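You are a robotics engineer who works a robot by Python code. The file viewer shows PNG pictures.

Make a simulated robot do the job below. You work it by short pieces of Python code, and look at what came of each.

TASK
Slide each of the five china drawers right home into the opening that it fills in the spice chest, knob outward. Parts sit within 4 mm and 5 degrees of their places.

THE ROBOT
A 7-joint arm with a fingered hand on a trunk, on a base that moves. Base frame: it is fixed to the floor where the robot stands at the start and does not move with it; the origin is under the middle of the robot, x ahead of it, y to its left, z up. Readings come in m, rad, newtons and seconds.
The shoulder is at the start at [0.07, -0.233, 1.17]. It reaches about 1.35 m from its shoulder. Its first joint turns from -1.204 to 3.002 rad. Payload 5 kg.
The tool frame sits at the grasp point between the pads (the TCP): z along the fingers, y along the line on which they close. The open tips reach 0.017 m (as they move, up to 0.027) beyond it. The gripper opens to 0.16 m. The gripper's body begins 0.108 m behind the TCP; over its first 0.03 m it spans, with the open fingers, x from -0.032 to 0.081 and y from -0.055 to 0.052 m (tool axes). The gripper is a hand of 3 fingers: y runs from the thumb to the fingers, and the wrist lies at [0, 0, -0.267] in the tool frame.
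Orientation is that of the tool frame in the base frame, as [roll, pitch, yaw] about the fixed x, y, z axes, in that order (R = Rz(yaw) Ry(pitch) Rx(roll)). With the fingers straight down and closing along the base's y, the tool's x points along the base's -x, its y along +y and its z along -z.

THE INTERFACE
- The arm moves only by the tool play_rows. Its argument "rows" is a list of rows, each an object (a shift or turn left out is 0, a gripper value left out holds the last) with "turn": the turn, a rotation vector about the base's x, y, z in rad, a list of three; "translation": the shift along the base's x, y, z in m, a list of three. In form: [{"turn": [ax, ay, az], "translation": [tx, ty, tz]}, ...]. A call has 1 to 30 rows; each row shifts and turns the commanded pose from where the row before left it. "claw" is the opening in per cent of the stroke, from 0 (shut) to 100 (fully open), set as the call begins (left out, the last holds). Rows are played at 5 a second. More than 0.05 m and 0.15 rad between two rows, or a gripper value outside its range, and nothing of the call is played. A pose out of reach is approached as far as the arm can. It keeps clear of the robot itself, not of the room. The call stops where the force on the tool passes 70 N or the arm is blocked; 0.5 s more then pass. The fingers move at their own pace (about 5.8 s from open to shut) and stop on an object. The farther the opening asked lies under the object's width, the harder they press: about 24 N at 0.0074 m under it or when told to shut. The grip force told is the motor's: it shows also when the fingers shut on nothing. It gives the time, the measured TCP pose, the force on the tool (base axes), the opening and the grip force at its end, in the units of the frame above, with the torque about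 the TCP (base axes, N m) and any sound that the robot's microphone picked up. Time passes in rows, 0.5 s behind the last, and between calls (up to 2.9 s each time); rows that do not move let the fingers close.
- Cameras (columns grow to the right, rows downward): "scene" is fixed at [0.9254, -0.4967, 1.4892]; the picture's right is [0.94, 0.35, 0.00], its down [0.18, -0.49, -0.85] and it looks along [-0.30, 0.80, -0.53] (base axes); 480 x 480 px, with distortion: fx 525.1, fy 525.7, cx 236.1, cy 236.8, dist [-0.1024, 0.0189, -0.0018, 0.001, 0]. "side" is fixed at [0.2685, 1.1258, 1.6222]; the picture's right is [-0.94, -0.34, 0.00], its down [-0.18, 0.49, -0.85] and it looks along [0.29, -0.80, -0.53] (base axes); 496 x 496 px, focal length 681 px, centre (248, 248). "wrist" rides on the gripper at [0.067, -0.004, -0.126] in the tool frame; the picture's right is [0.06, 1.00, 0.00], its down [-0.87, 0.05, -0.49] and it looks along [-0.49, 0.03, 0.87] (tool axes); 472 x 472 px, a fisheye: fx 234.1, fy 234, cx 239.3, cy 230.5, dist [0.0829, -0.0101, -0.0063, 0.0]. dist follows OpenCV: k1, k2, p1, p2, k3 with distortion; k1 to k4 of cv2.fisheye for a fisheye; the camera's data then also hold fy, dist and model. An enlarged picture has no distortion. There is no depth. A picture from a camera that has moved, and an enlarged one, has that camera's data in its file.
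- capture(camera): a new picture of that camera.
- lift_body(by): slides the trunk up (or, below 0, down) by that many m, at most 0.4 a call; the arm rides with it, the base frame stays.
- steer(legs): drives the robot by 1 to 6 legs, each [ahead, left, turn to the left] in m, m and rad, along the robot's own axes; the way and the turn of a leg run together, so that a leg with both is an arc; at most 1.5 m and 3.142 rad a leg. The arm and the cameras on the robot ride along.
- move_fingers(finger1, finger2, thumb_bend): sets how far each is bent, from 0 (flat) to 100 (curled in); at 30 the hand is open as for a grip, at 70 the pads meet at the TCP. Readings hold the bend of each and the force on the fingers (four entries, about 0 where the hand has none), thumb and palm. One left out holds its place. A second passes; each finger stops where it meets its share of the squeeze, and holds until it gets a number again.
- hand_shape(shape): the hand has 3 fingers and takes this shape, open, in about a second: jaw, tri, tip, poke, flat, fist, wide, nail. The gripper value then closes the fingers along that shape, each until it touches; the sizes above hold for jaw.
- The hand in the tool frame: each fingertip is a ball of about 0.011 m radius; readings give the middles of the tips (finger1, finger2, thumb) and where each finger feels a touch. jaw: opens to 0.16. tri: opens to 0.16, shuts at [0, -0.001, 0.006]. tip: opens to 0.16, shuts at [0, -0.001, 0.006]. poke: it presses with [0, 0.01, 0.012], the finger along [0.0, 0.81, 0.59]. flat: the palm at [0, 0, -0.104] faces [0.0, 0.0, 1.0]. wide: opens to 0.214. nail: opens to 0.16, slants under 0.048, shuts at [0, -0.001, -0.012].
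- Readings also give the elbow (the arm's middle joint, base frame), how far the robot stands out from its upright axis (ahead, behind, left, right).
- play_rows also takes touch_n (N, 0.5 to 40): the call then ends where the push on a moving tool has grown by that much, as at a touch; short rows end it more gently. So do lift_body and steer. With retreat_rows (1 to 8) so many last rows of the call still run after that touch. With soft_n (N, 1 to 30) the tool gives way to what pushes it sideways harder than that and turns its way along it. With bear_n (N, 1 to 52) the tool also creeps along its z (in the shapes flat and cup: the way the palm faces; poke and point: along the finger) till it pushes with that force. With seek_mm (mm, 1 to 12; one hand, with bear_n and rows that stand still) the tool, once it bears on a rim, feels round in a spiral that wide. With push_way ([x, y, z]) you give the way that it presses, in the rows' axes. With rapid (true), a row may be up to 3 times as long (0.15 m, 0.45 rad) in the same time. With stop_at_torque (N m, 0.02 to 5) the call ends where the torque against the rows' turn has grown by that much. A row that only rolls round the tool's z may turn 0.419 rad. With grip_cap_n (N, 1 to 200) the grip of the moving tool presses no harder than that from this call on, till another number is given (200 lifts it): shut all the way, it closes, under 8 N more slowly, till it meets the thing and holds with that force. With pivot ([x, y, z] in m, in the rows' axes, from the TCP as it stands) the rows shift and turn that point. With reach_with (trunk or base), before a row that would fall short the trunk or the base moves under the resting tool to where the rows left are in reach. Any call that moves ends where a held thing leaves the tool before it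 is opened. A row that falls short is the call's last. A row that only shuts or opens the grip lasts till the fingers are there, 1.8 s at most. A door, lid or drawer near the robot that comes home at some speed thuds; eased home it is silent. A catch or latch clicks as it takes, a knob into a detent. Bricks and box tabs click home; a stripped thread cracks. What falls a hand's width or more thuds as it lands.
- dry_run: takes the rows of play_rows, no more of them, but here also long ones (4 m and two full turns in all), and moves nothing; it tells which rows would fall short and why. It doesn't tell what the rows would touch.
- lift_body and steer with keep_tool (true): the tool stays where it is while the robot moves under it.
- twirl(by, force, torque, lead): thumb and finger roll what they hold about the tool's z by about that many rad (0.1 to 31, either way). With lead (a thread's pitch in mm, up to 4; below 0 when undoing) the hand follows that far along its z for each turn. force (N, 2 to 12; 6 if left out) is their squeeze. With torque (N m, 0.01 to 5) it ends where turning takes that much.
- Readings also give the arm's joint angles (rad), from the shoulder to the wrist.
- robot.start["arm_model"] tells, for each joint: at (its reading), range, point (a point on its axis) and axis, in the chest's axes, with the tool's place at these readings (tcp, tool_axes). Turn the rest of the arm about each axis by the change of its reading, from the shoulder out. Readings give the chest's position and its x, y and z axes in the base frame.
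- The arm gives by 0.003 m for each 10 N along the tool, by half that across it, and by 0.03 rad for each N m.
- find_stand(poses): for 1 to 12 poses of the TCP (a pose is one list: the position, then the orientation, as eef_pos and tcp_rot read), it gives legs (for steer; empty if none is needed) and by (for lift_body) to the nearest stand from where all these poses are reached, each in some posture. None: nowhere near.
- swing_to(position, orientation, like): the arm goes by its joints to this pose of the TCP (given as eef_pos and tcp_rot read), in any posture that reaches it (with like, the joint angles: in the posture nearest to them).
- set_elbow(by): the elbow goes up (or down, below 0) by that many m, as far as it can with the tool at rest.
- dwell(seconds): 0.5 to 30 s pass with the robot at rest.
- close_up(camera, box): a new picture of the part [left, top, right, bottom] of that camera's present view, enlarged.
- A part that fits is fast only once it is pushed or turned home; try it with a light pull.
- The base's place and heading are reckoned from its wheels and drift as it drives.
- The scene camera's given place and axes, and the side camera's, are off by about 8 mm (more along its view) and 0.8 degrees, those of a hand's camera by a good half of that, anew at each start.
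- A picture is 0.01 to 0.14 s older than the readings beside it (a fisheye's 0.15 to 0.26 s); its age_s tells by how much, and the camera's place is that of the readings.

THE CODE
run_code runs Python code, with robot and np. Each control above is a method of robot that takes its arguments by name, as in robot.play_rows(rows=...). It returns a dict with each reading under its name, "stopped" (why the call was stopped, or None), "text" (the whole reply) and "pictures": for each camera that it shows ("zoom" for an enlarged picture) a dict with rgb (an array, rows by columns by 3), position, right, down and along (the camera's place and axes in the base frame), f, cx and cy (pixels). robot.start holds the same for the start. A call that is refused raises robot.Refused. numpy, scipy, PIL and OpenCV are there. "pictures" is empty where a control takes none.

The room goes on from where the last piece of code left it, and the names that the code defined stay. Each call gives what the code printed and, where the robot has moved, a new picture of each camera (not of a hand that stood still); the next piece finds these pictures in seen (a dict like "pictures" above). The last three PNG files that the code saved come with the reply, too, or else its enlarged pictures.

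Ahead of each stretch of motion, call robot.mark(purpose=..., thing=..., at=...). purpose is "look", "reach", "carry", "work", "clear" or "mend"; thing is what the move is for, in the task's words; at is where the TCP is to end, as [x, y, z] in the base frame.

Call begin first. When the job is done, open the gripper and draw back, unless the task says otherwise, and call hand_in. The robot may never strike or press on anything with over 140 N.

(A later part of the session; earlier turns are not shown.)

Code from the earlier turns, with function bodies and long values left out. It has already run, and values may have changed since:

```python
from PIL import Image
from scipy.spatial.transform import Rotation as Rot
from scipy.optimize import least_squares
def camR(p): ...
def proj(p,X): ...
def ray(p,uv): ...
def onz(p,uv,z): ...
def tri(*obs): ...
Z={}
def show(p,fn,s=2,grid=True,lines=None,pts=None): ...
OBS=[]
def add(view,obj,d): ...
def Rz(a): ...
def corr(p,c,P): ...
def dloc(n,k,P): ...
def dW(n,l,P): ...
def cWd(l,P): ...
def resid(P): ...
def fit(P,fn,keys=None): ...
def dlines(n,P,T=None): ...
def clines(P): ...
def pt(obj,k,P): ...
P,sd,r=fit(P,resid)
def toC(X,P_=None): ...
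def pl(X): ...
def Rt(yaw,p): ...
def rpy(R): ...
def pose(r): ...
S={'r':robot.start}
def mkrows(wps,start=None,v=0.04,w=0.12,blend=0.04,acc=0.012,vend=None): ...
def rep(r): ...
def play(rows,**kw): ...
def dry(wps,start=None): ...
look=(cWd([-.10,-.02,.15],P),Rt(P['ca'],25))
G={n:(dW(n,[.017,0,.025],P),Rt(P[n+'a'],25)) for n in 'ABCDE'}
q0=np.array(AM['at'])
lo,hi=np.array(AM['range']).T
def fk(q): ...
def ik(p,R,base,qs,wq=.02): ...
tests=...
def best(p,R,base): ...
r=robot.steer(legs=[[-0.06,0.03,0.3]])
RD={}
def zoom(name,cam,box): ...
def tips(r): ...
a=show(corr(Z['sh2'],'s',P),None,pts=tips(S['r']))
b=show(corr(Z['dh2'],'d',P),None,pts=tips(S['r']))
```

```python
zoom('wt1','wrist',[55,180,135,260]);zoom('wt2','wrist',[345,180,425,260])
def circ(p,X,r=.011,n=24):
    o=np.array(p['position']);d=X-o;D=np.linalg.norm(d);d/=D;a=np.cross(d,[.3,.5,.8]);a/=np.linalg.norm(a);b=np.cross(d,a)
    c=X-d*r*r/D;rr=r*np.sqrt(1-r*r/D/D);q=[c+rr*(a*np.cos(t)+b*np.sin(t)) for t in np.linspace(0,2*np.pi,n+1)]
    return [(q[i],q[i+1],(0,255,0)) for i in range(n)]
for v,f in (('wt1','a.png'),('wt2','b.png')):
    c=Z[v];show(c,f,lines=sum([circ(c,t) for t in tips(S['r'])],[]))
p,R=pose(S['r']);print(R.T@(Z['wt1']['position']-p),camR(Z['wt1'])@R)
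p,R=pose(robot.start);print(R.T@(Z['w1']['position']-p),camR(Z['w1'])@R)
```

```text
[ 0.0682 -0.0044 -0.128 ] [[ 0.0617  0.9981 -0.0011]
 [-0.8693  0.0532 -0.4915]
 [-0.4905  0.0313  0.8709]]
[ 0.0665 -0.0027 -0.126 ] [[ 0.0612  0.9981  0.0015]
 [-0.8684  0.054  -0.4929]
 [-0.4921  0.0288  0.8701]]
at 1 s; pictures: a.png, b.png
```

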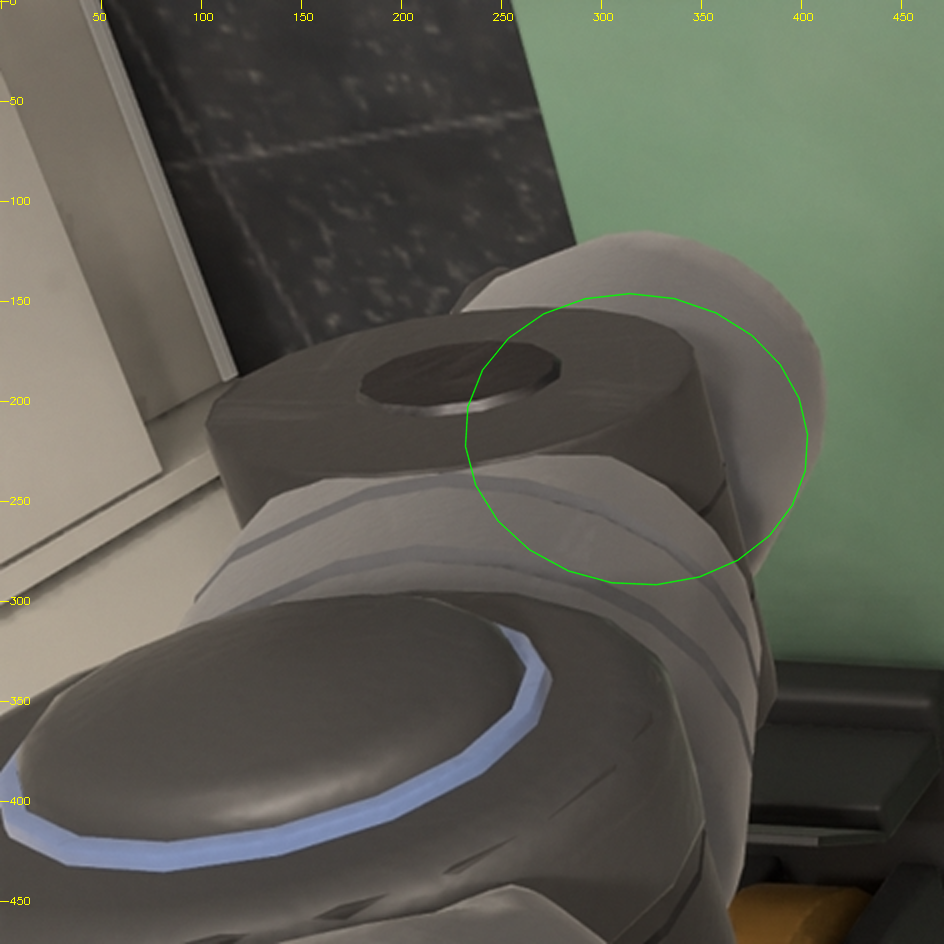

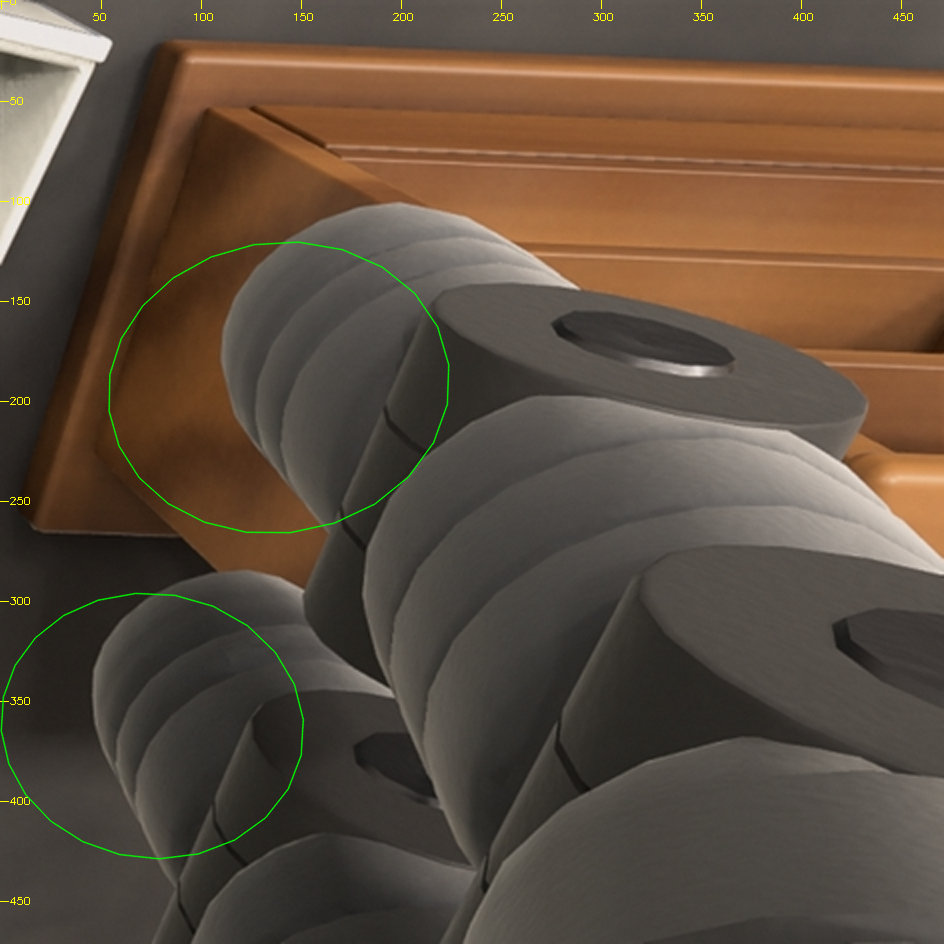

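```python
add('w3','A',{'F-t':(75,118),'F+t':(423,164),'F-b':(92,97),'F+b':(409,140),'K-t':(63,341),'K+t':(379,380)})
add('w3','B',{'F-t':(604,153),'F+t':(854,212),'F-b':(578,135),'K-t':(523,364),'K+t':(755,413),'K-b':(510,336)})
add('w3','C',{'F-t':(382,419),'F+t':(342,644),'F-b':(374,387),'K-t':(178,404),'K+t':(158,624)})
add('w3','D',{'F-t':(499,503),'F+t':(712,498),'F-b':(483,457),'F+b':(677,453),'K-t':(485,663),'K+t':(679,660)})
add('w3','E',{'F-t':(148,741),'F+t':(622,752),'F-b':(155,674),'F+b':(594,685),'K-t':(149,871),'K+t':(590,881)})
add('w4','ch',{'BF-':(77,287),'PF+':(648,279),'TF-':(437,488)})
add('wt2','ch',{'BF-':(207,109),'BK-':(96,452)})
STN={'w1':0,'w2':0,'w_all':0,'w3':1,'w4':1,'wt1':1,'wt2':1}
MNT=[]
def logm(r,c):
    p,R=pose(r);MNT.append((R.T@(np.array(c['position'])-p),camR(c)@R))
logm(robot.start,Z['w1']);logm(S['r'],Z['w3'])
def mount():
    t=(np.sum([m[0] for m in MNT],0)+6*np.array([.067,-.004,-.126]))/(len(MNT)+6)
    return t,Rot.from_matrix([m[1] for m in MNT]).mean().as_matrix()
def toolof(c):
    t,M=mount();R=camR(c).T@M;return np.array(c['position'])-R@t,R
SIL=[]
def addsil(v,tip,rad,pts):
    p,R=toolof(Z[v])
    for uv in pts: SIL.append((v,p+R@np.array(tip),rad,(np.array(uv,float)+.5)/2-.5))
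addsil('wt1',[-.0003,-.0922,.0055],.012,[(640,231),(700,240),(760,272),(805,320),(823,365),(824,415)])
addsil('wt2',[.0148,.0902,.0065],.011,[(400,203),(340,210),(280,240),(240,282),(222,345),(230,400)])
addsil('wt2',[-.0152,.0902,.0062],.011,[(240,571),(180,578),(135,605),(103,645),(93,700),(100,735)])
for s in (0,1):
    for i in range(6): P['n%d_%d'%(s,i)]=0.
def cam(v,P):
    c=corr(Z[v],v[0],P)
    if v in STN and 'n%d_0'%STN[v] in P:
        e=np.array([P['n%d_%d'%(STN[v],i)] for i in range(6)]);Q=Rot.from_rotvec(e[3:]).as_matrix()
        c['position']=c['position']+e[:3]
        for k in('right','down','along'): c[k]=Q@c[k]
    return c
def resid(P):
    r=[];cc={}
    grp={}
    for v,o,k,uv in OBS: grp.setdefault(v,[]).append((pt(o,k,P),uv))
    for v,g in grp.items():
        cc[v]=cam(v,P); r+=list((proj(cc[v],[a for a,b in g])-np.array([b for a,b in g])).ravel()/.8)
    c2={}
    for v,X,rad,uv in SIL:
        if v not in c2: c2[v]=corr(Z[v],v[0],P)
        o,d=ray(c2[v],uv); r.append((np.linalg.norm(np.cross(X-o,d))-rad)/.0012)
    for c in 'sdw':
        s=.6 if c=='w' else 1.2
        r+=[P[c+'c%d'%i]/(s*[.005,.005,.008,.008,.008,.008][i]) for i in range(6)]
    for k in P:
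        if k[0]=='n':
            s,i=map(int,k[1:].split('_')); r.append(P[k]/([.003,.004,.001,.002,.002,.006] if s==0 else [.0007]*3+[.0015]*3)[i])
    return np.array(r)
P,sd,r=fit(P,resid)
print('rms',r.std(),np.abs(r).max())
for k in P: print(k,round(P[k],4),round(sd[k],4),end=' | ')
def onfront(v,uv2,x=0,P_=None):
    Q=P_ or P;o,d=ray(cam(v,Q),(np.array(uv2,float)+.5)/2-.5);o=toC(o,Q);d=Rz(Q['ca']).T@d;return (o+d*(x-o[0])/d[0])
print()
for uv in [(683,334),(859,388),(494,376),(719,437),(838,383),(614,424)]: print(uv,onfront('w4',uv)*1000)
for v,f in (('wt1','a.png'),('wt2','b.png')):
    c=corr(Z[v],'w',P);show(c,f,lines=sum([circ(c,s[1],s[2]) for s in SIL[::6]],[]))
```

```text
rms 0.8641170695843069 5.376735888558883
z0 0.8342 0.0039 | t 0.0043 0.0002 | L 0.0792 0.0007 | dw 0.0003 0.0001 | dh 0.0017 0.0002 | Ax 0.6424 0.0012 | Ay 0.0121 0.0011 | Aa 0.234 0.0034 | Aw 0.1176 0.001 | Ah 0.0414 0.0004 | Bx 0.5976 0.0012 | By 0.1731 0.0019 | Ba 0.1499 0.0036 | Bw 0.0937 0.0008 | Bh 0.033 0.0004 | Cx 0.7733 0.002 | Cy 0.1109 0.0016 | Ca -1.3109 0.0039 | Cw 0.1056 0.001 | Ch 0.0336 0.0004 | Dx 0.7193 0.0017 | Dy 0.1919 0.0021 | Da 0.3889 0.0038 | Dw 0.0821 0.0008 | Dh 0.0411 0.0004 | Ex 0.8581 0.0027 | Ey 0.1588 0.002 | Ea 0.3382 0.0032 | Ew 0.2078 0.0018 | Eh 0.0495 0.0005 | cx 0.5605 0.0015 | cy 0.3683 0.0034 | ca 0.3271 0.0032 | cW 0.2286 0.002 | cD 0.0847 0.0008 | cH 0.2061 0.0018 | cb 0.0128 0.0003 | to 0.0054 0.0002 | sc0 -0.0031 0.0028 | sc1 0.0017 0.002 | sc2 -0.0222 0.0055 | sc3 -0.0037 0.0015 | sc4 0.003 0.0028 | sc5 -0.0035 0.0019 | dc0 -0.0041 0.0038 | dc1 -0.0034 0.0033 | dc2 0.0137 0.01 | dc3 -0.0028 0.0013 | dc4 0.0064 0.0027 | dc5 0.0071 0.0018 | wc0 -0.0033 0.0006 | wc1 0.0014 0.0006 | wc2 0.0047 0.0009 | wc3 -0.0038 0.0022 | wc4 -0.0033 0.0025 | wc5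 -0.009 0.0029 | pf 0.0128 0.0003 | pk 0.0234 0.0004 | ps 0.0074 0.0004 | n0_0 -0.0009 0.0014 | n0_1 -0.0074 0.0021 | n0_2 0.0011 0.001 | n0_3 -0.0002 0.0016 | n0_4 0.0014 0.0019 | n0_5 -0.011 0.0021 | n1_0 -0.0 0.0007 | n1_1 0.0003 0.0007 | n1_2 -0.0005 0.0007 | n1_3 0.0 0.0014 | n1_4 -0.0012 0.0015 | n1_5 0.0014 0.0017 | 
(683, 334) [  0.     108.2472  46.528 ]
(859, 388) [  0.     110.6774 103.9977]
(494, 376) [  0.     -17.7181 105.6687]
(719, 437) [  0.       8.6237 154.3572]
(838, 383) [  0.     108.5941  99.4644]
(614, 424) [  0.     -15.9908 146.7506]
at 1 s; pictures: a.png, b.png
```

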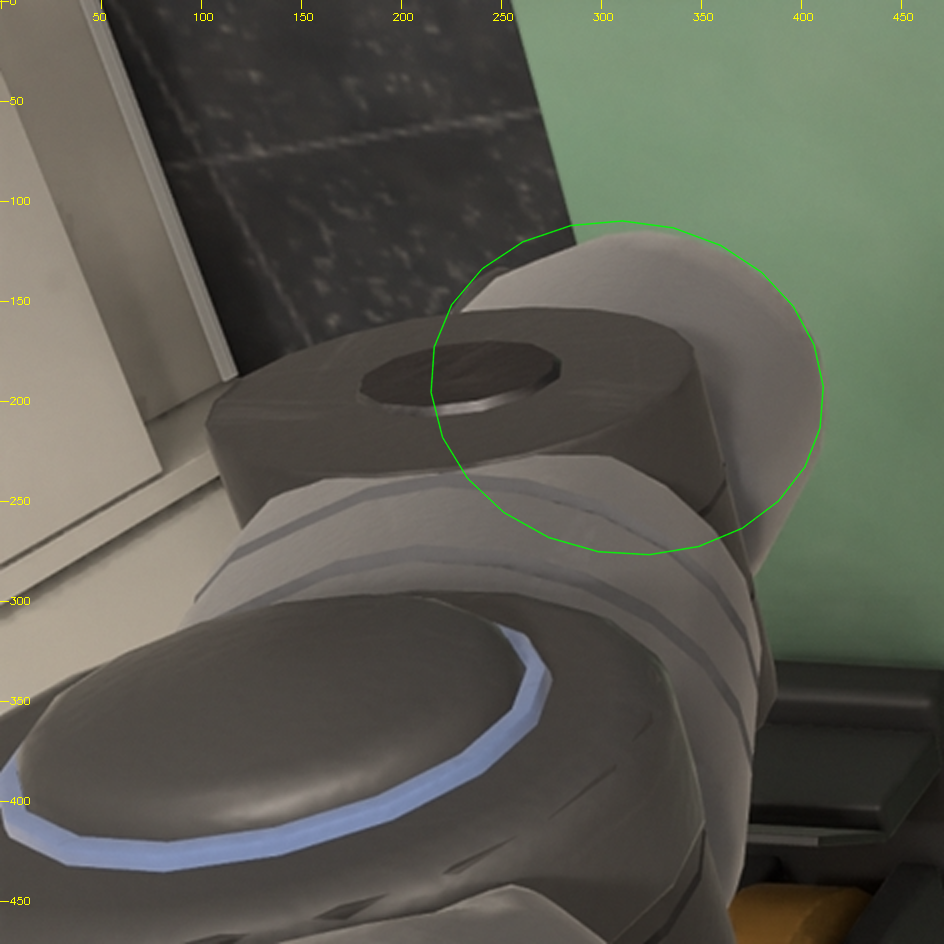

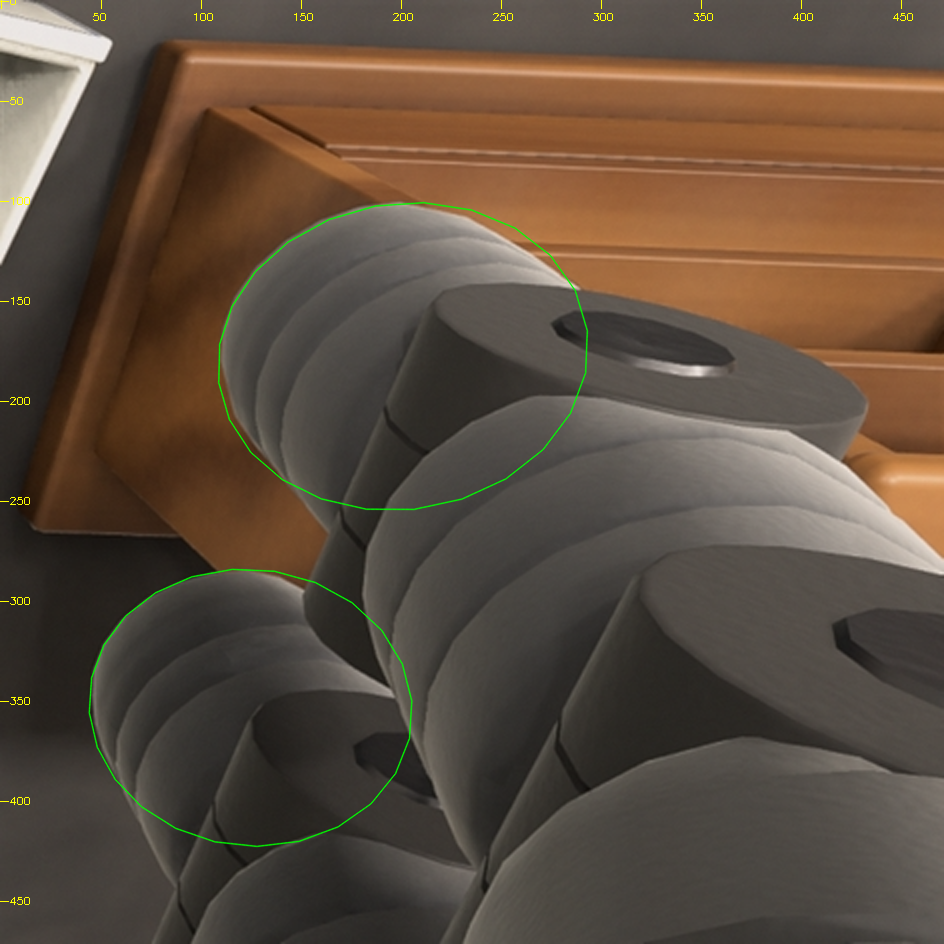

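```python
PIT={'A':35,'D':35,'B':25,'C':25,'E':35}
GL={'A':[.016,0,.029],'D':[.016,0,.029],'B':[.017,0,.0255],'C':[.017,0,.0255]}
def grasp(n): return dW(n,GL[n],P),Rt(P[n+'a'],PIT[n])
g=grasp('A'); RI=Rt(P['ca'],35)
print(dry([(g[0]+[0,0,.05],g[1]),g,(g[0]+[0,0,.06],g[1]),(cWd([-.09,-.2,.125],P),RI),(cWd([-.09,.046,.135],P),RI),(cWd([-.02,.046,.135],P),RI)]))
robot.mark(purpose='reach',thing='china drawer (117 mm wide)',at=list(map(float,g[0])))
rows=mkrows([(g[0]+[0,0,.10],g[1]),(g[0]+[0,0,.048],g[1])]);print(len(rows))
r=play(rows,claw=84);print(r['text'])
```

```text
every row is in reach
fingertips at the last pose, as now bent (base frame): [[0.487, 0.49, 0.957], [0.51, 0.498, 0.974], [0.556, 0.321, 0.967]]
10
t 4.5 stop None | chest-local [ -24.  -361.1   80.6] err [-4.1  2.9  3.6] [0.002 0.003 0.003] F [-0.7  1.2 -0.9] M [0.0, -0.02, -0.03] w 0.1324 ff 0.1 [0.0, 0.0, 0.0, 0.0, 0.0, 0.0]
t: 4.5
eef_pos: [0.6538, 0.0187, 0.9148]
tcp_rot: [3.138, 0.608, -2.907]
force: [-1.0, 0.9, -0.9]
moment: [0.0, -0.02, -0.03]
gripper_width: 0.1324
finger_force: 0.1
shape: jaw
bend: [36.0, 36.0, 37.0]
finger forces: [0.0, 0.0, 0.0, 0.0, 0.0, 0.0]
fingertips: [[0.0152, 0.0776, 0.0061], [-0.0142, 0.0778, 0.006], [0.0001, -0.079, 0.0044]]
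joint angles: [2.161, 0.714, -2.168, 2.389, -1.176, -0.443, 1.644]
elbow: [0.5345, -0.399, 1.4013]
joints allow a turn about the tool's z of: [1.396, -4.538]
trunk travel left (down, up): [-0.56, 0.38]
robot x, y, heading: [-0.0695, 0.019, 0.291]
stands out: [0.724, 0.28, 0.28, 0.679]
chest position: [-0.059, 0.0176, 1.1702]
chest axes: [[0.9571, 0.2899, -0.0038], [-0.2899, 0.9571, 0.0038], [0.0047, -0.0026, 1.0]]
at 5 s; pictures: scene, wrist, side
```

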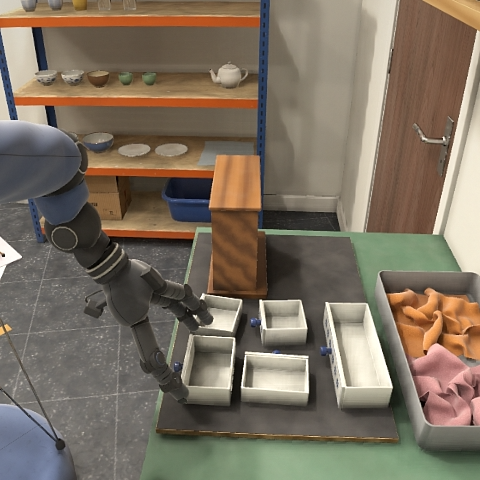

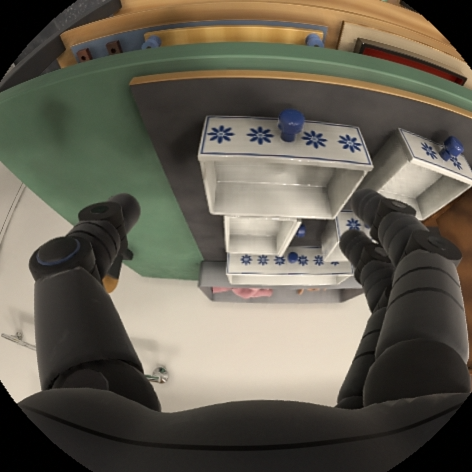

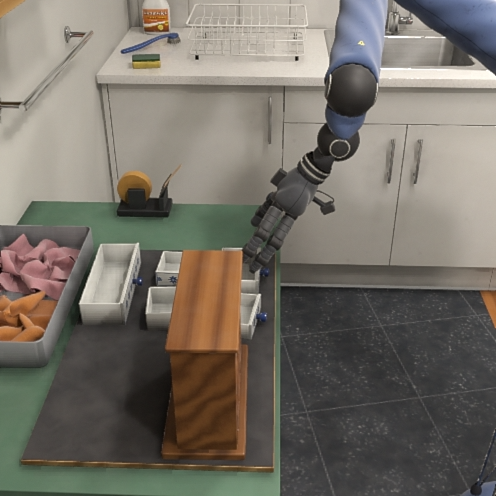

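```python
zoom('s5','scene',[140,290,290,440]);zoom('w5','wrist',[185,70,385,270]);zoom('d5','side',[200,200,320,320])
LL=sum([dlines(n,P) for n in 'ABCDE'],[])+clines(P)
T=tips(S['r'])
for v,f in (('s5','a.png'),('w5','b.png'),('d5','c.png')):
    c=cam(v,P);show(c,f,lines=LL+sum([circ(c,t) for t in T],[]))
print(toolof(Z['w5'])[0],S['r']['eef_pos'],RD['w5']['eef_pos'],S['cmd'][0],RD['w5']['t'])
print(Z['s5']['position'],Z['s5']['along'])
```

```text
[0.6527 0.0181 0.9144] [0.6538, 0.0187, 0.9148] [0.6538, 0.0187, 0.9148] [0.6579 0.0158 0.9112] 4.5
[ 0.9254 -0.4967  1.4892] [-0.2957  0.7979 -0.5253]
at 5 s; pictures: a.png, b.png, c.png
```

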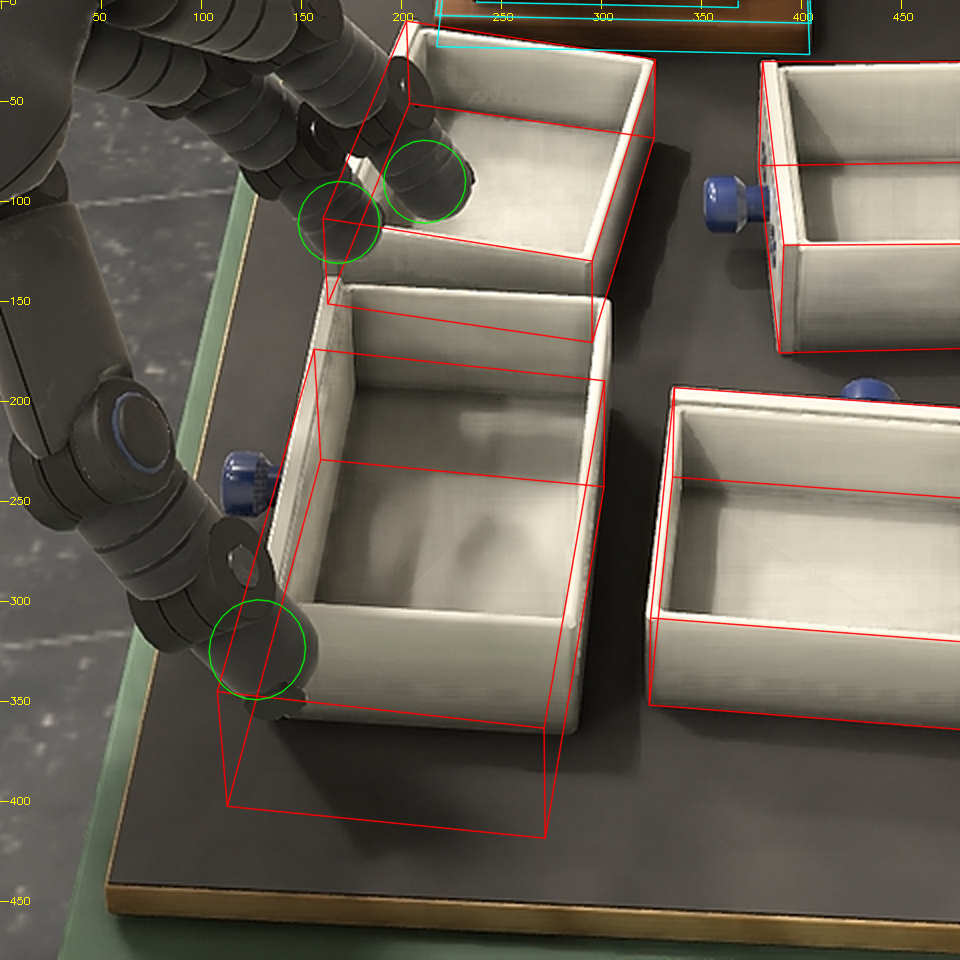

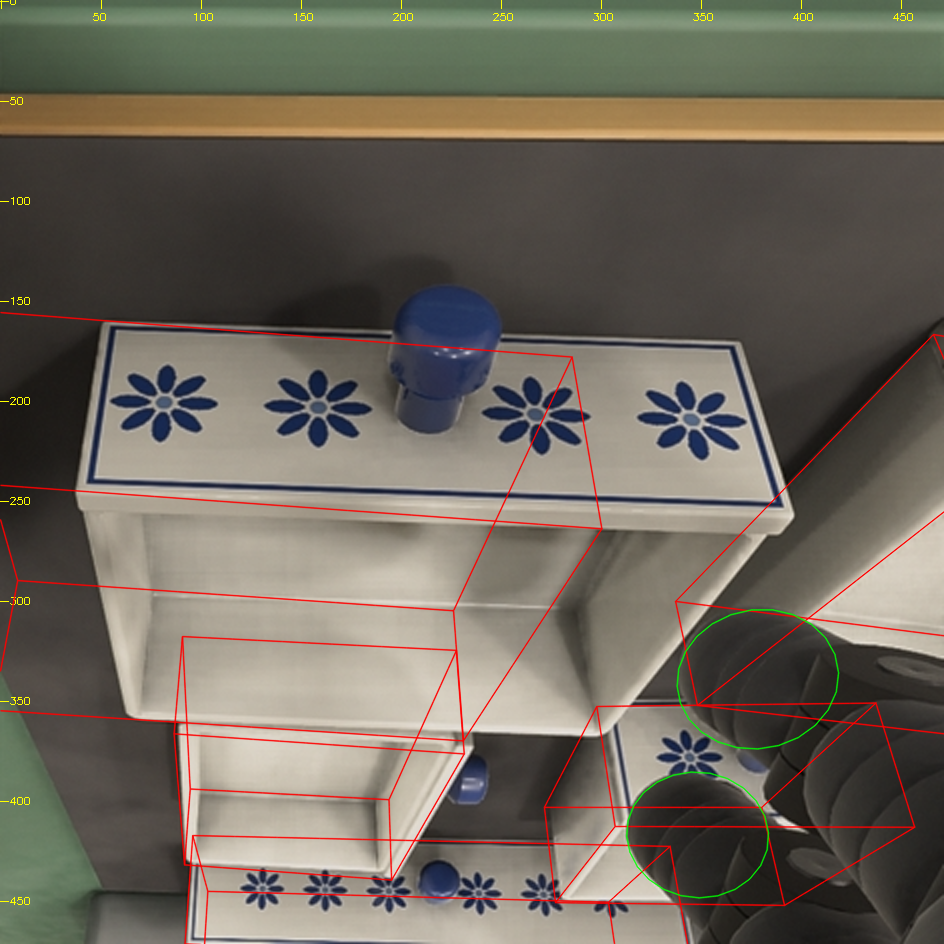

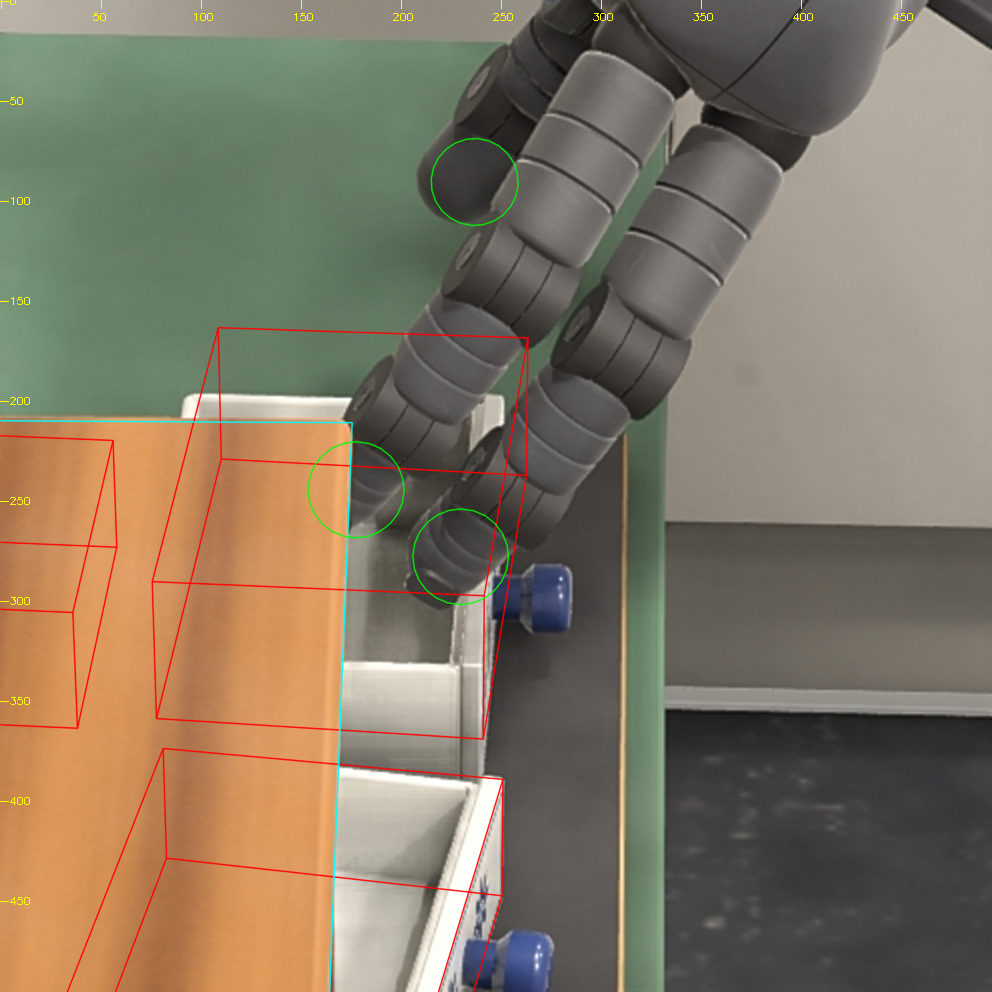

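```python
# 'A2' = drawer A at its new place (same size)
def dloc(n,k,P):
    s=1 if k[1]=='+' else -1; n=n[0]
    if k[0]=='K': return np.array([P['L'],s*(P[n+'w']/2-P['dw']),(P[n+'h']-P['dh']) if k[2]=='t' else 0])
    return np.array([0 if k[0]=='F' else P['t'],s*P[n+'w']/2,P[n+'h'] if k[2]=='t' else 0])
P.update(A2x=P['Ax']-.007,A2y=P['Ay']+.03,A2a=P['Aa']+.05)
add('s5','A2',{'F+t':(329,276),'K+t':(612,298),'K-t':(576,622),'K-b':(577,733)})
add('w5','A2',{'F-t':(76,489),'F+t':(795,514),'F-b':(103,321),'F+b':(740,341),'K-t':(127,719),'K+t':(604,736)})
add('d5','A2',{'K-t':(184,394),'F-t':(503,396),'F+t':(482,665)})
def newstn(*vs):
    s=max(STN.values())+1
    for v in vs: STN[v]=s
    for i in range(6): P['n%d_%d'%(s,i)]=0.
    logm(RD[vs[0]],Z[vs[0]])
newstn('w5')
P,sd,r=fit(P,resid)
print('rms',r.std(),np.abs(r).max())
for k in P:
    if k[0]!='n':print(k,round(P[k],4),round(sd[k],4),end=' | ')
def toD(n,X): return Rz(P[n+'a']).T@(np.array(X)-[P[n+'x'],P[n+'y'],P['z0']])
print('\nB corners in A frame',[np.round((toD('A2',pt('B',k,P))-[0,P['Aw']/2,0])*1000,1) for k in('F-b','K-b')])
print('A corners in B frame',[np.round((toD('B',pt('A2',k,P))+[0,P['Bw']/2,0])*1000,1) for k in('F+b','K+b')])
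print('tcp in A',toD('A2',S['r']['eef_pos'])*1000)
print(MNT[-1])
```

```text
rms 0.8736590462727079 5.941614571150922
z0 0.8329 0.0012 | t 0.0043 0.0002 | L 0.0793 0.0003 | dw 0.0003 0.0001 | dh 0.0017 0.0002 | Ax 0.6407 0.001 | Ay 0.0124 0.0008 | Aa 0.2333 0.0033 | Aw 0.1179 0.0005 | Ah 0.0414 0.0003 | Bx 0.5959 0.0011 | By 0.1737 0.0011 | Ba 0.1491 0.0035 | Bw 0.0939 0.0005 | Bh 0.0331 0.0003 | Cx 0.7719 0.0012 | Cy 0.1113 0.001 | Ca -1.3115 0.0038 | Cw 0.1058 0.0005 | Ch 0.0336 0.0003 | Dx 0.7178 0.0012 | Dy 0.1924 0.0012 | Da 0.3882 0.0037 | Dw 0.0823 0.0004 | Dh 0.0411 0.0003 | Ex 0.8568 0.0014 | Ey 0.1592 0.0012 | Ea 0.3375 0.0031 | Ew 0.2082 0.0008 | Eh 0.0495 0.0003 | cx 0.5589 0.0014 | cy 0.3694 0.0016 | ca 0.3264 0.0031 | cW 0.2291 0.001 | cD 0.0848 0.0005 | cH 0.2065 0.0009 | cb 0.0129 0.0003 | to 0.0054 0.0002 | sc0 -0.0045 0.0024 | sc1 0.0025 0.0016 | sc2 -0.0224 0.0029 | sc3 -0.003 0.0014 | sc4 0.0032 0.0027 | sc5 -0.003 0.0019 | dc0 -0.0035 0.0035 | dc1 -0.0016 0.002 | dc2 0.0115 0.0049 | dc3 -0.0026 0.0013 | dc4 0.007 0.0025 | dc5 0.0074 0.0018 | wc0 -0.0033 0.0006 | wc1 0.0016 0.0005 | wc2 0.0052 0.0009 | wc3 -0.0019 0.002 | wc4 -0.003 0.0023 | wc5 -0.0076 0.0025 | pf 0.0129 0.0003 | pk 0.0234 0.0003 | ps 0.0074 0.0004 | A2x 0.6348 0.001 | A2y 0.0407 0.0008 | A2a 0.282 0.0036 | 
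B corners in A frame [array([-6.6, 33.2,  0. ]), array([72.1, 23. ,  0. ])]
A corners in B frame [array([ 10.9, -32. ,   0. ]), array([ 89.6, -21.8,   0. ])]
tcp in A [ 12.1102 -26.3762  81.9006]
(array([ 0.0684, -0.0038, -0.1266]), array([[ 0.0621,  0.9981,  0.0038],
       [-0.8683,  0.0559, -0.4928],
       [-0.4921,  0.0274,  0.8701]]))
at 5 s; pictures: none, as the robot has not moved
```

```python
def meas(r=None):
    r=r or S['r']; p,R=pose(r)
    c=r['pictures'].get('wrist') if r.get('pictures') else None
    if c is None: c=robot.capture(camera='wrist')['pictures']['wrist']
    logm(r,c); p2,R2=toolof(c)
    print('  eef-cam',np.round((p-p2)*1000,1),'cam-cmd',np.round((p2-S['cmd'][0])*1000,1),np.round(Rot.from_matrix(R2@S['cmd'][1].T).as_rotvec(),4))
    return (p+p2)/2,Rot.from_matrix([R,R2]).mean().as_matrix()
S['cmd']=(meas()[0],S['cmd'][1])
g=(dW('A2',[.016,-.0005,.029],P),Rt(P['A2a'],35))
robot.mark(purpose='reach',thing='china drawer (117 mm wide)',at=list(map(float,g[0])))
rows=mkrows([(g[0]+[0,0,.043],g[1])],acc=.007);print(len(rows))
r=play(rows,claw=78.5);m=meas();print(toD('A2',m[0])*1000,r['fingertips'])
zoom('w6','wrist',[120,70,380,330]);c=cam('w6',P)
LL=sum([dlines(n,P) for n in ['A2','B','C','D','E']],[])+clines(P)
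show(c,'a.png',lines=LL+sum([circ(c,t) for t in tips(r)],[]))
```

```text
eef-cam [0.9 0.4 0.3] cam-cmd [-5.   2.5  3.2] [0.0007 0.0026 0.002 ]
4
t 5.8 stop None | chest-local [ -15.5 -337.3   70.5] err [ 2.   0.4 -1.5] [-0.001  0.001 -0.003] F [ 0.4 -0.4  0. ] M [0.03, 0.0, 0.01] w 0.1218 ff 0.1 [0.1, 0.0, 0.1, 0.1, 0.0, 0.0]
  eef-cam [ 1.6 -0.3 -0.7] cam-cmd [ 0.3  0.7 -0.8] [ 0.0014  0.002  -0.0011]
[17.2413 -0.3288 70.8507] [[0.015, 0.0733, 0.007], [-0.0156, 0.0733, 0.0071], [0.0006, -0.0738, 0.0047]]
at 6 s; pictures: scene, wrist, side, a.png
```

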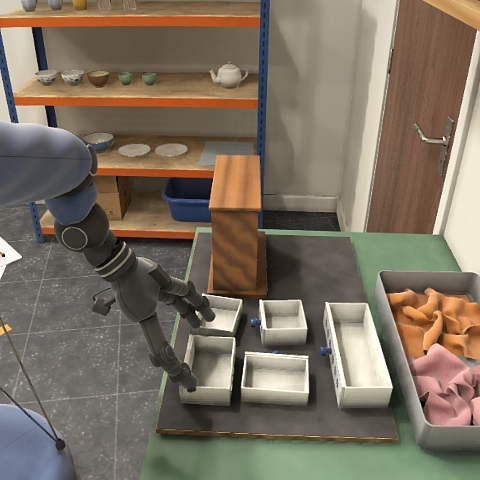

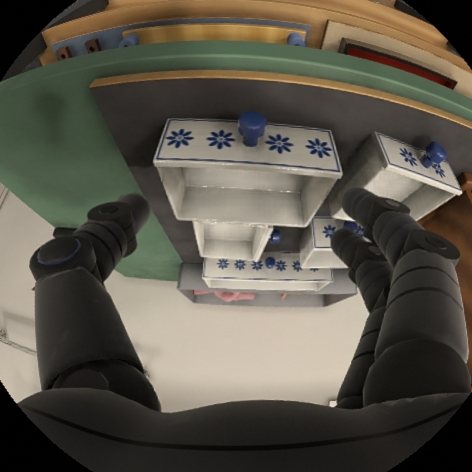

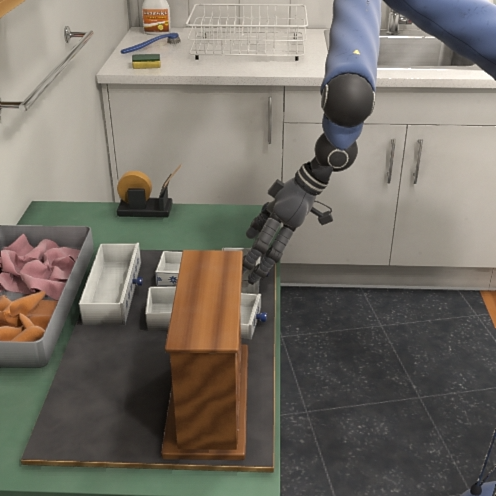

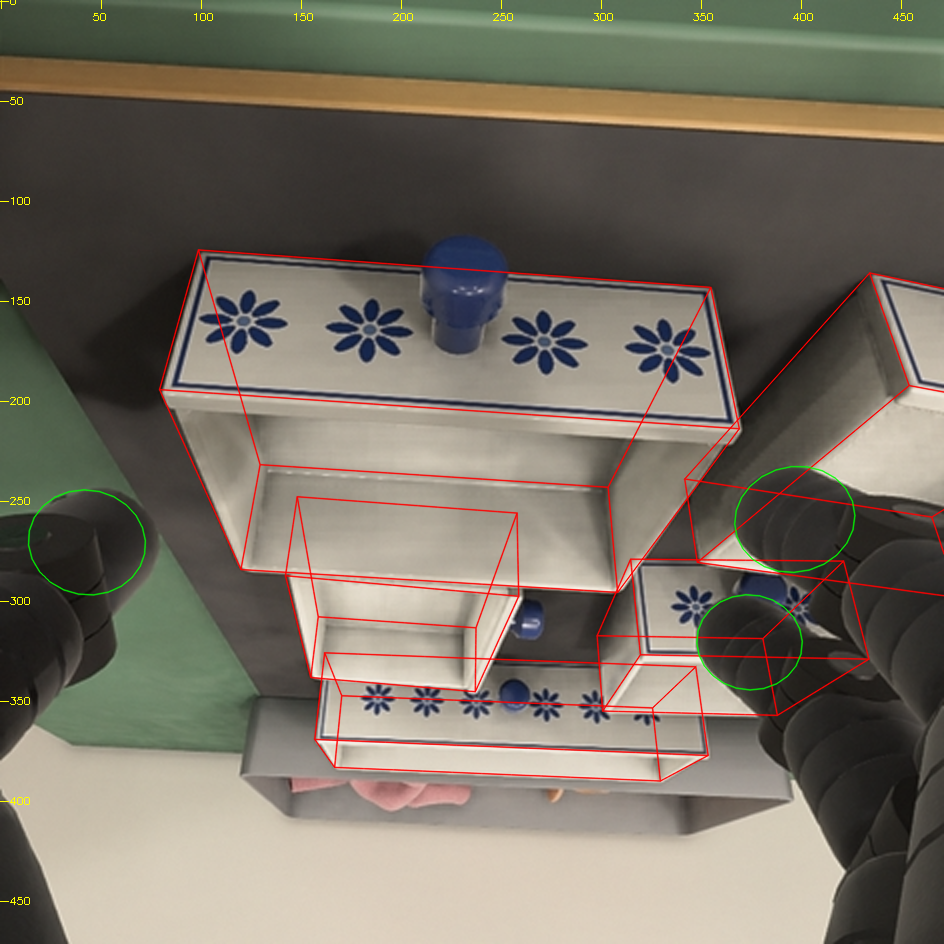

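```python
g=(dW('A2',[.0155,-.001,.030],P),Rt(P['A2a'],35))
r=play(mkrows([g],acc=.008),touch_n=4)
if not r['stopped']:
    r=play([{}]*3,claw=60,grip_cap_n=16);print(r['text'])
    m=meas();print(toD('A2',m[0])*1000)
zoom('w7','wrist',[100,100,400,400]);zoom('s7','scene',[140,290,290,440])
for v,f in (('w7','a.png'),('s7','b.png')):
    c=cam(v,P);show(c,f,lines=LL+sum([circ(c,t) for t in tips(r)],[]))
```

```text
t 8.0 stop None | chest-local [ -16.5 -338.6   27.8] err [ 1.8 -0.6 -2.2] [-0.     0.002 -0.003] F [-0.4  0.8 -0.3] M [0.01, 0.02, -0.01] w 0.122 ff 0.1 [0.0, 0.0, 0.0, 0.0, 0.0, 0.0]
t 9.3 stop None | chest-local [ -16.6 -338.5   28.1] err [ 1.7 -0.5 -1.9] [-0.003  0.001 -0.002] F [-1.4  0.9  0.6] M [-0.13, -0.01, -0.03] w 0.1147 ff 15.8 [7.4, 7.4, 0.0, 0.0, 13.6, 0.1]
t: 9.3
eef_pos: [0.6517, 0.0435, 0.861]
tcp_rot: [-3.139, 0.609, -2.86]
force: [-1.6, 0.4, 0.6]
mean force: [-0.29, 0.53, 0.18]
moment: [-0.13, -0.01, -0.03]
gripper_width: 0.1147
finger_force: 15.8
shape: jaw
bend: [41.0, 41.0, 42.0]
finger forces: [7.4, 7.4, 0.0, 0.0, 13.6, 0.1]
fingertips: [[0.0152, 0.0683, 0.0062], [-0.0152, 0.0682, 0.0062], [0.0001, -0.068, 0.0045]]
touch: [[0.015, 0.0595, 0.0066], [-0.0155, 0.0606, 0.0075], [-0.0007, -0.0579, 0.0049]]
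joint angles: [2.058, 0.665, -2.185, 2.361, -1.129, -0.548, 1.613]
elbow: [0.5605, -0.3692, 1.3661]
joints allow a turn about the tool's z of: [1.396, -4.538]
trunk travel left (down, up): [-0.56, 0.38]
robot x, y, heading: [-0.0695, 0.019, 0.291]
stands out: [0.725, 0.28, 0.28, 0.657]
chest position: [-0.0597, 0.0175, 1.1698]
chest axes: [[0.957, 0.2899, -0.0039], [-0.2899, 0.957, 0.0037], [0.0048, -0.0024, 1.0]]
  eef-cam [-0.   1.  -1.6] cam-cmd [ 1.7 -1.5 -0.3] [-0.0028  0.0007 -0.001 ]
[16.8757 -2.447  28.9222]
at 9 s; pictures: scene, wrist, side, a.png, b.png
```

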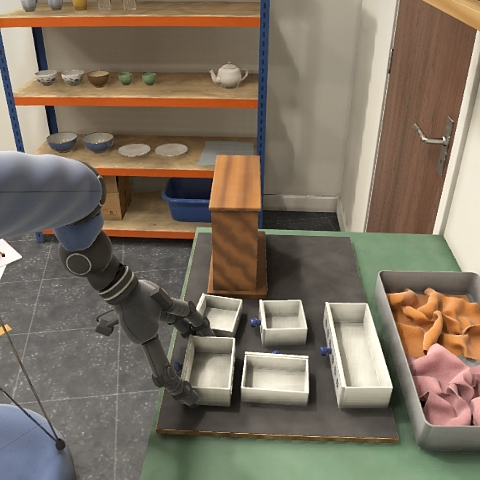

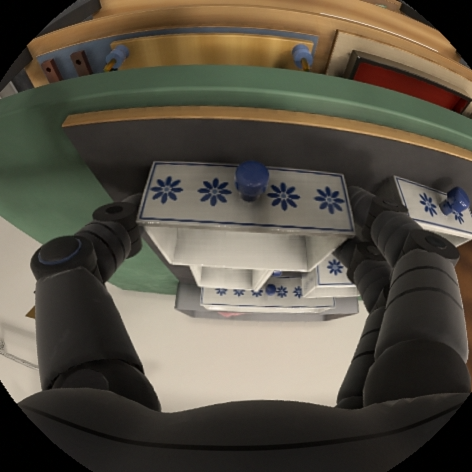

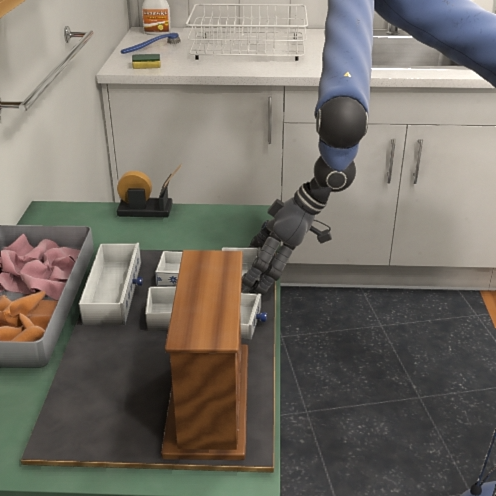

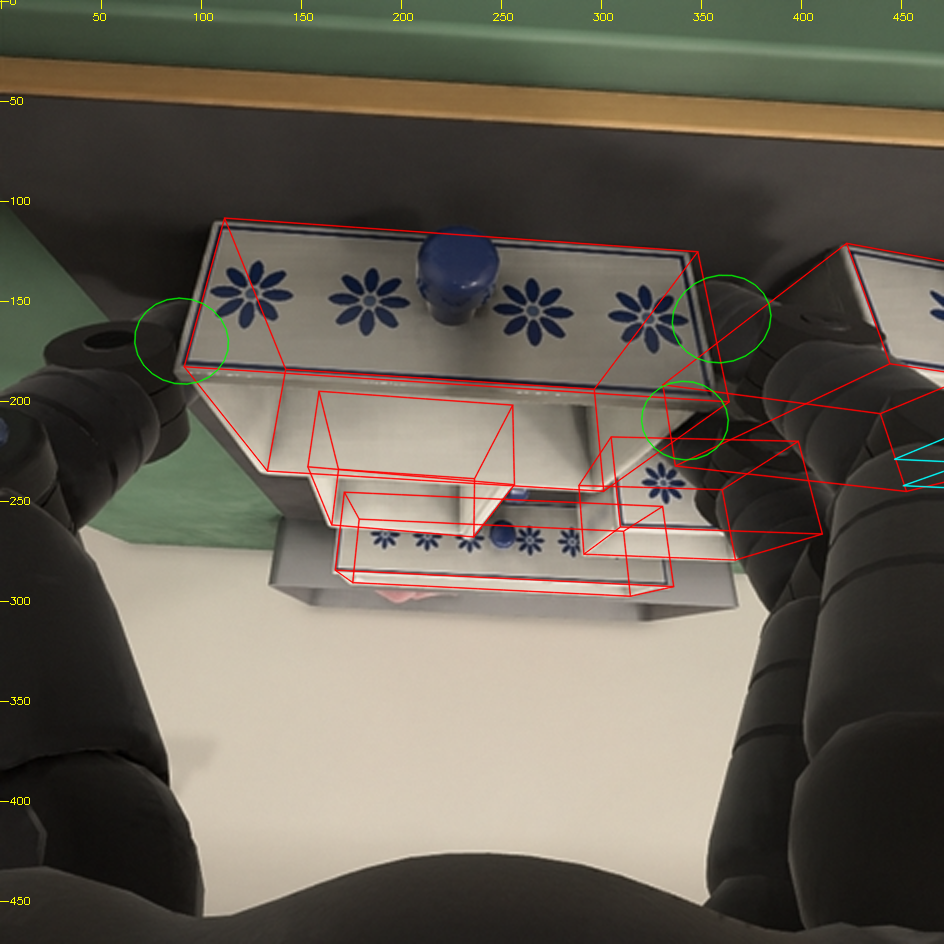

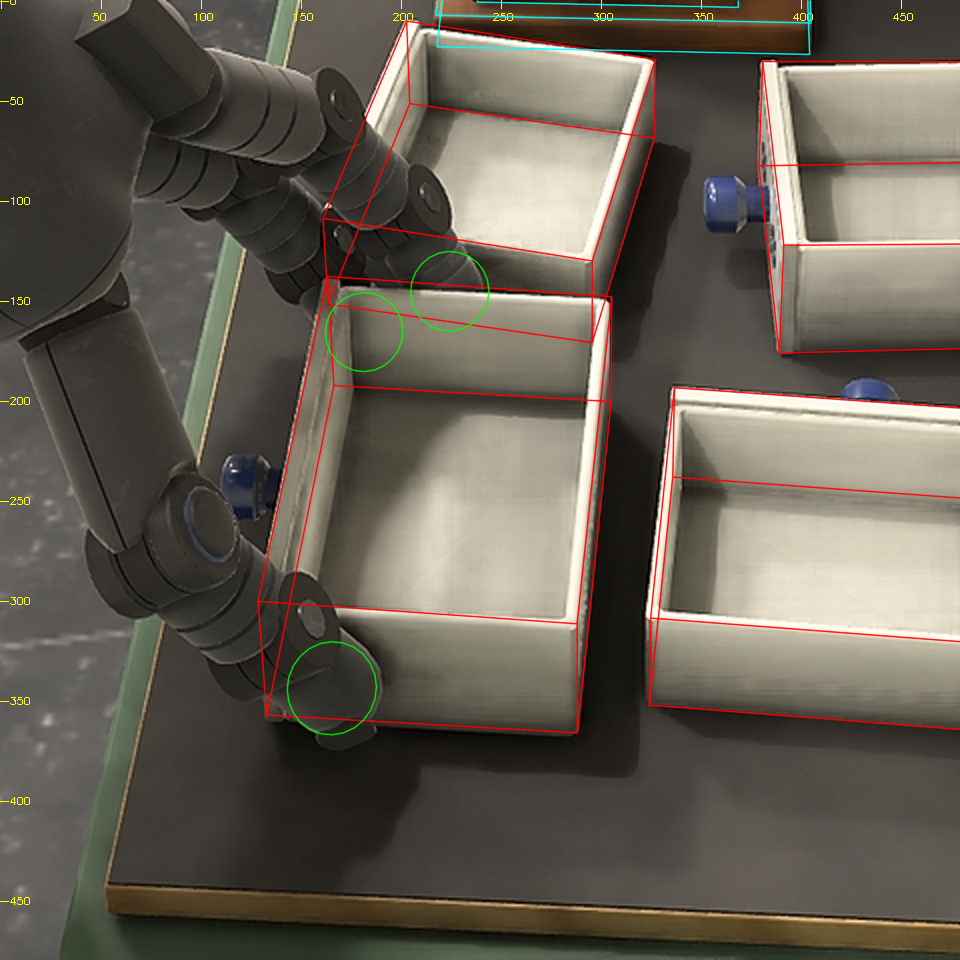

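```python
RI=Rt(P['ca'],35); p0=S['cmd'][0]
tgt=cWd([-.088,.046,.137],P)
robot.mark(purpose='carry',thing='china drawer (117 mm wide)',at=list(map(float,cWd([-.03,.046,.136],P))))
rows=mkrows([(p0+[0,0,.075],S['cmd'][1]),(cWd([-.098,-.23,.135],P),RI),(cWd([-.098,.0,.137],P),RI),(tgt,RI)],v=.035,acc=.009,blend=[.03,.04,.04]);print(len(rows))
r=play(rows);print(r['text']);m=meas()
zoom('w8','wrist',[90,90,400,400]);zoom('s8','scene',[130,170,260,300]);zoom('d8','side',[210,300,340,430])
for v,f in (('w8','a.png'),('s8','b.png'),('d8','c.png')):
    c=cam(v,P);show(c,f,lines=clines(P))
```

```text
18
t 13.4 stop None | chest-local [-86.1  46.7 134.5] err [ 1.5  1.3 -2.5] [-0.001  0.003 -0.003] F [ 0.4  0.8 -1.9] M [-0.01, 0.02, 0.0] w 0.1144 ff 15.9 [6.8, 7.2, 0.0, 0.0, 13.9, 0.0]
t: 13.4
eef_pos: [0.4623, 0.3861, 0.9674]
tcp_rot: [-3.141, 0.608, -2.818]
force: [0.1, 0.9, -1.9]
moment: [-0.01, 0.02, 0.0]
gripper_width: 0.1144
finger_force: 15.9
shape: jaw
bend: [41.0, 41.0, 42.0]
finger forces: [6.8, 7.2, 0.0, 0.0, 13.9, 0.0]
fingertips: [[0.0152, 0.0683, 0.0062], [-0.0144, 0.0679, 0.0067], [0.0001, -0.068, 0.0045]]
touch: [[0.015, 0.0594, 0.0072], [-0.0152, 0.0602, 0.0065], [0.0001, -0.0584, 0.0059]]
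joint angles: [2.274, -0.115, -1.918, 2.131, -1.208, -0.119, 2.187]
elbow: [0.4531, 0.0383, 1.5195]
joints allow a turn about the tool's z of: [0.873, -3.84]
trunk travel left (down, up): [-0.56, 0.38]
robot x, y, heading: [-0.0695, 0.019, 0.291]
stands out: [0.641, 0.28, 0.287, 0.311]
chest position: [-0.0598, 0.0209, 1.1704]
chest axes: [[0.957, 0.2899, -0.0039], [-0.2899, 0.957, 0.0007], [0.004, 0.0005, 1.0]]
  eef-cam [-0.1  0.7  0.3] cam-cmd [ 1.6  0.6 -2.8] [-0.001   0.0021 -0.0039]
at 13 s; pictures: scene, wrist, side, a.png, b.png, c.png
```

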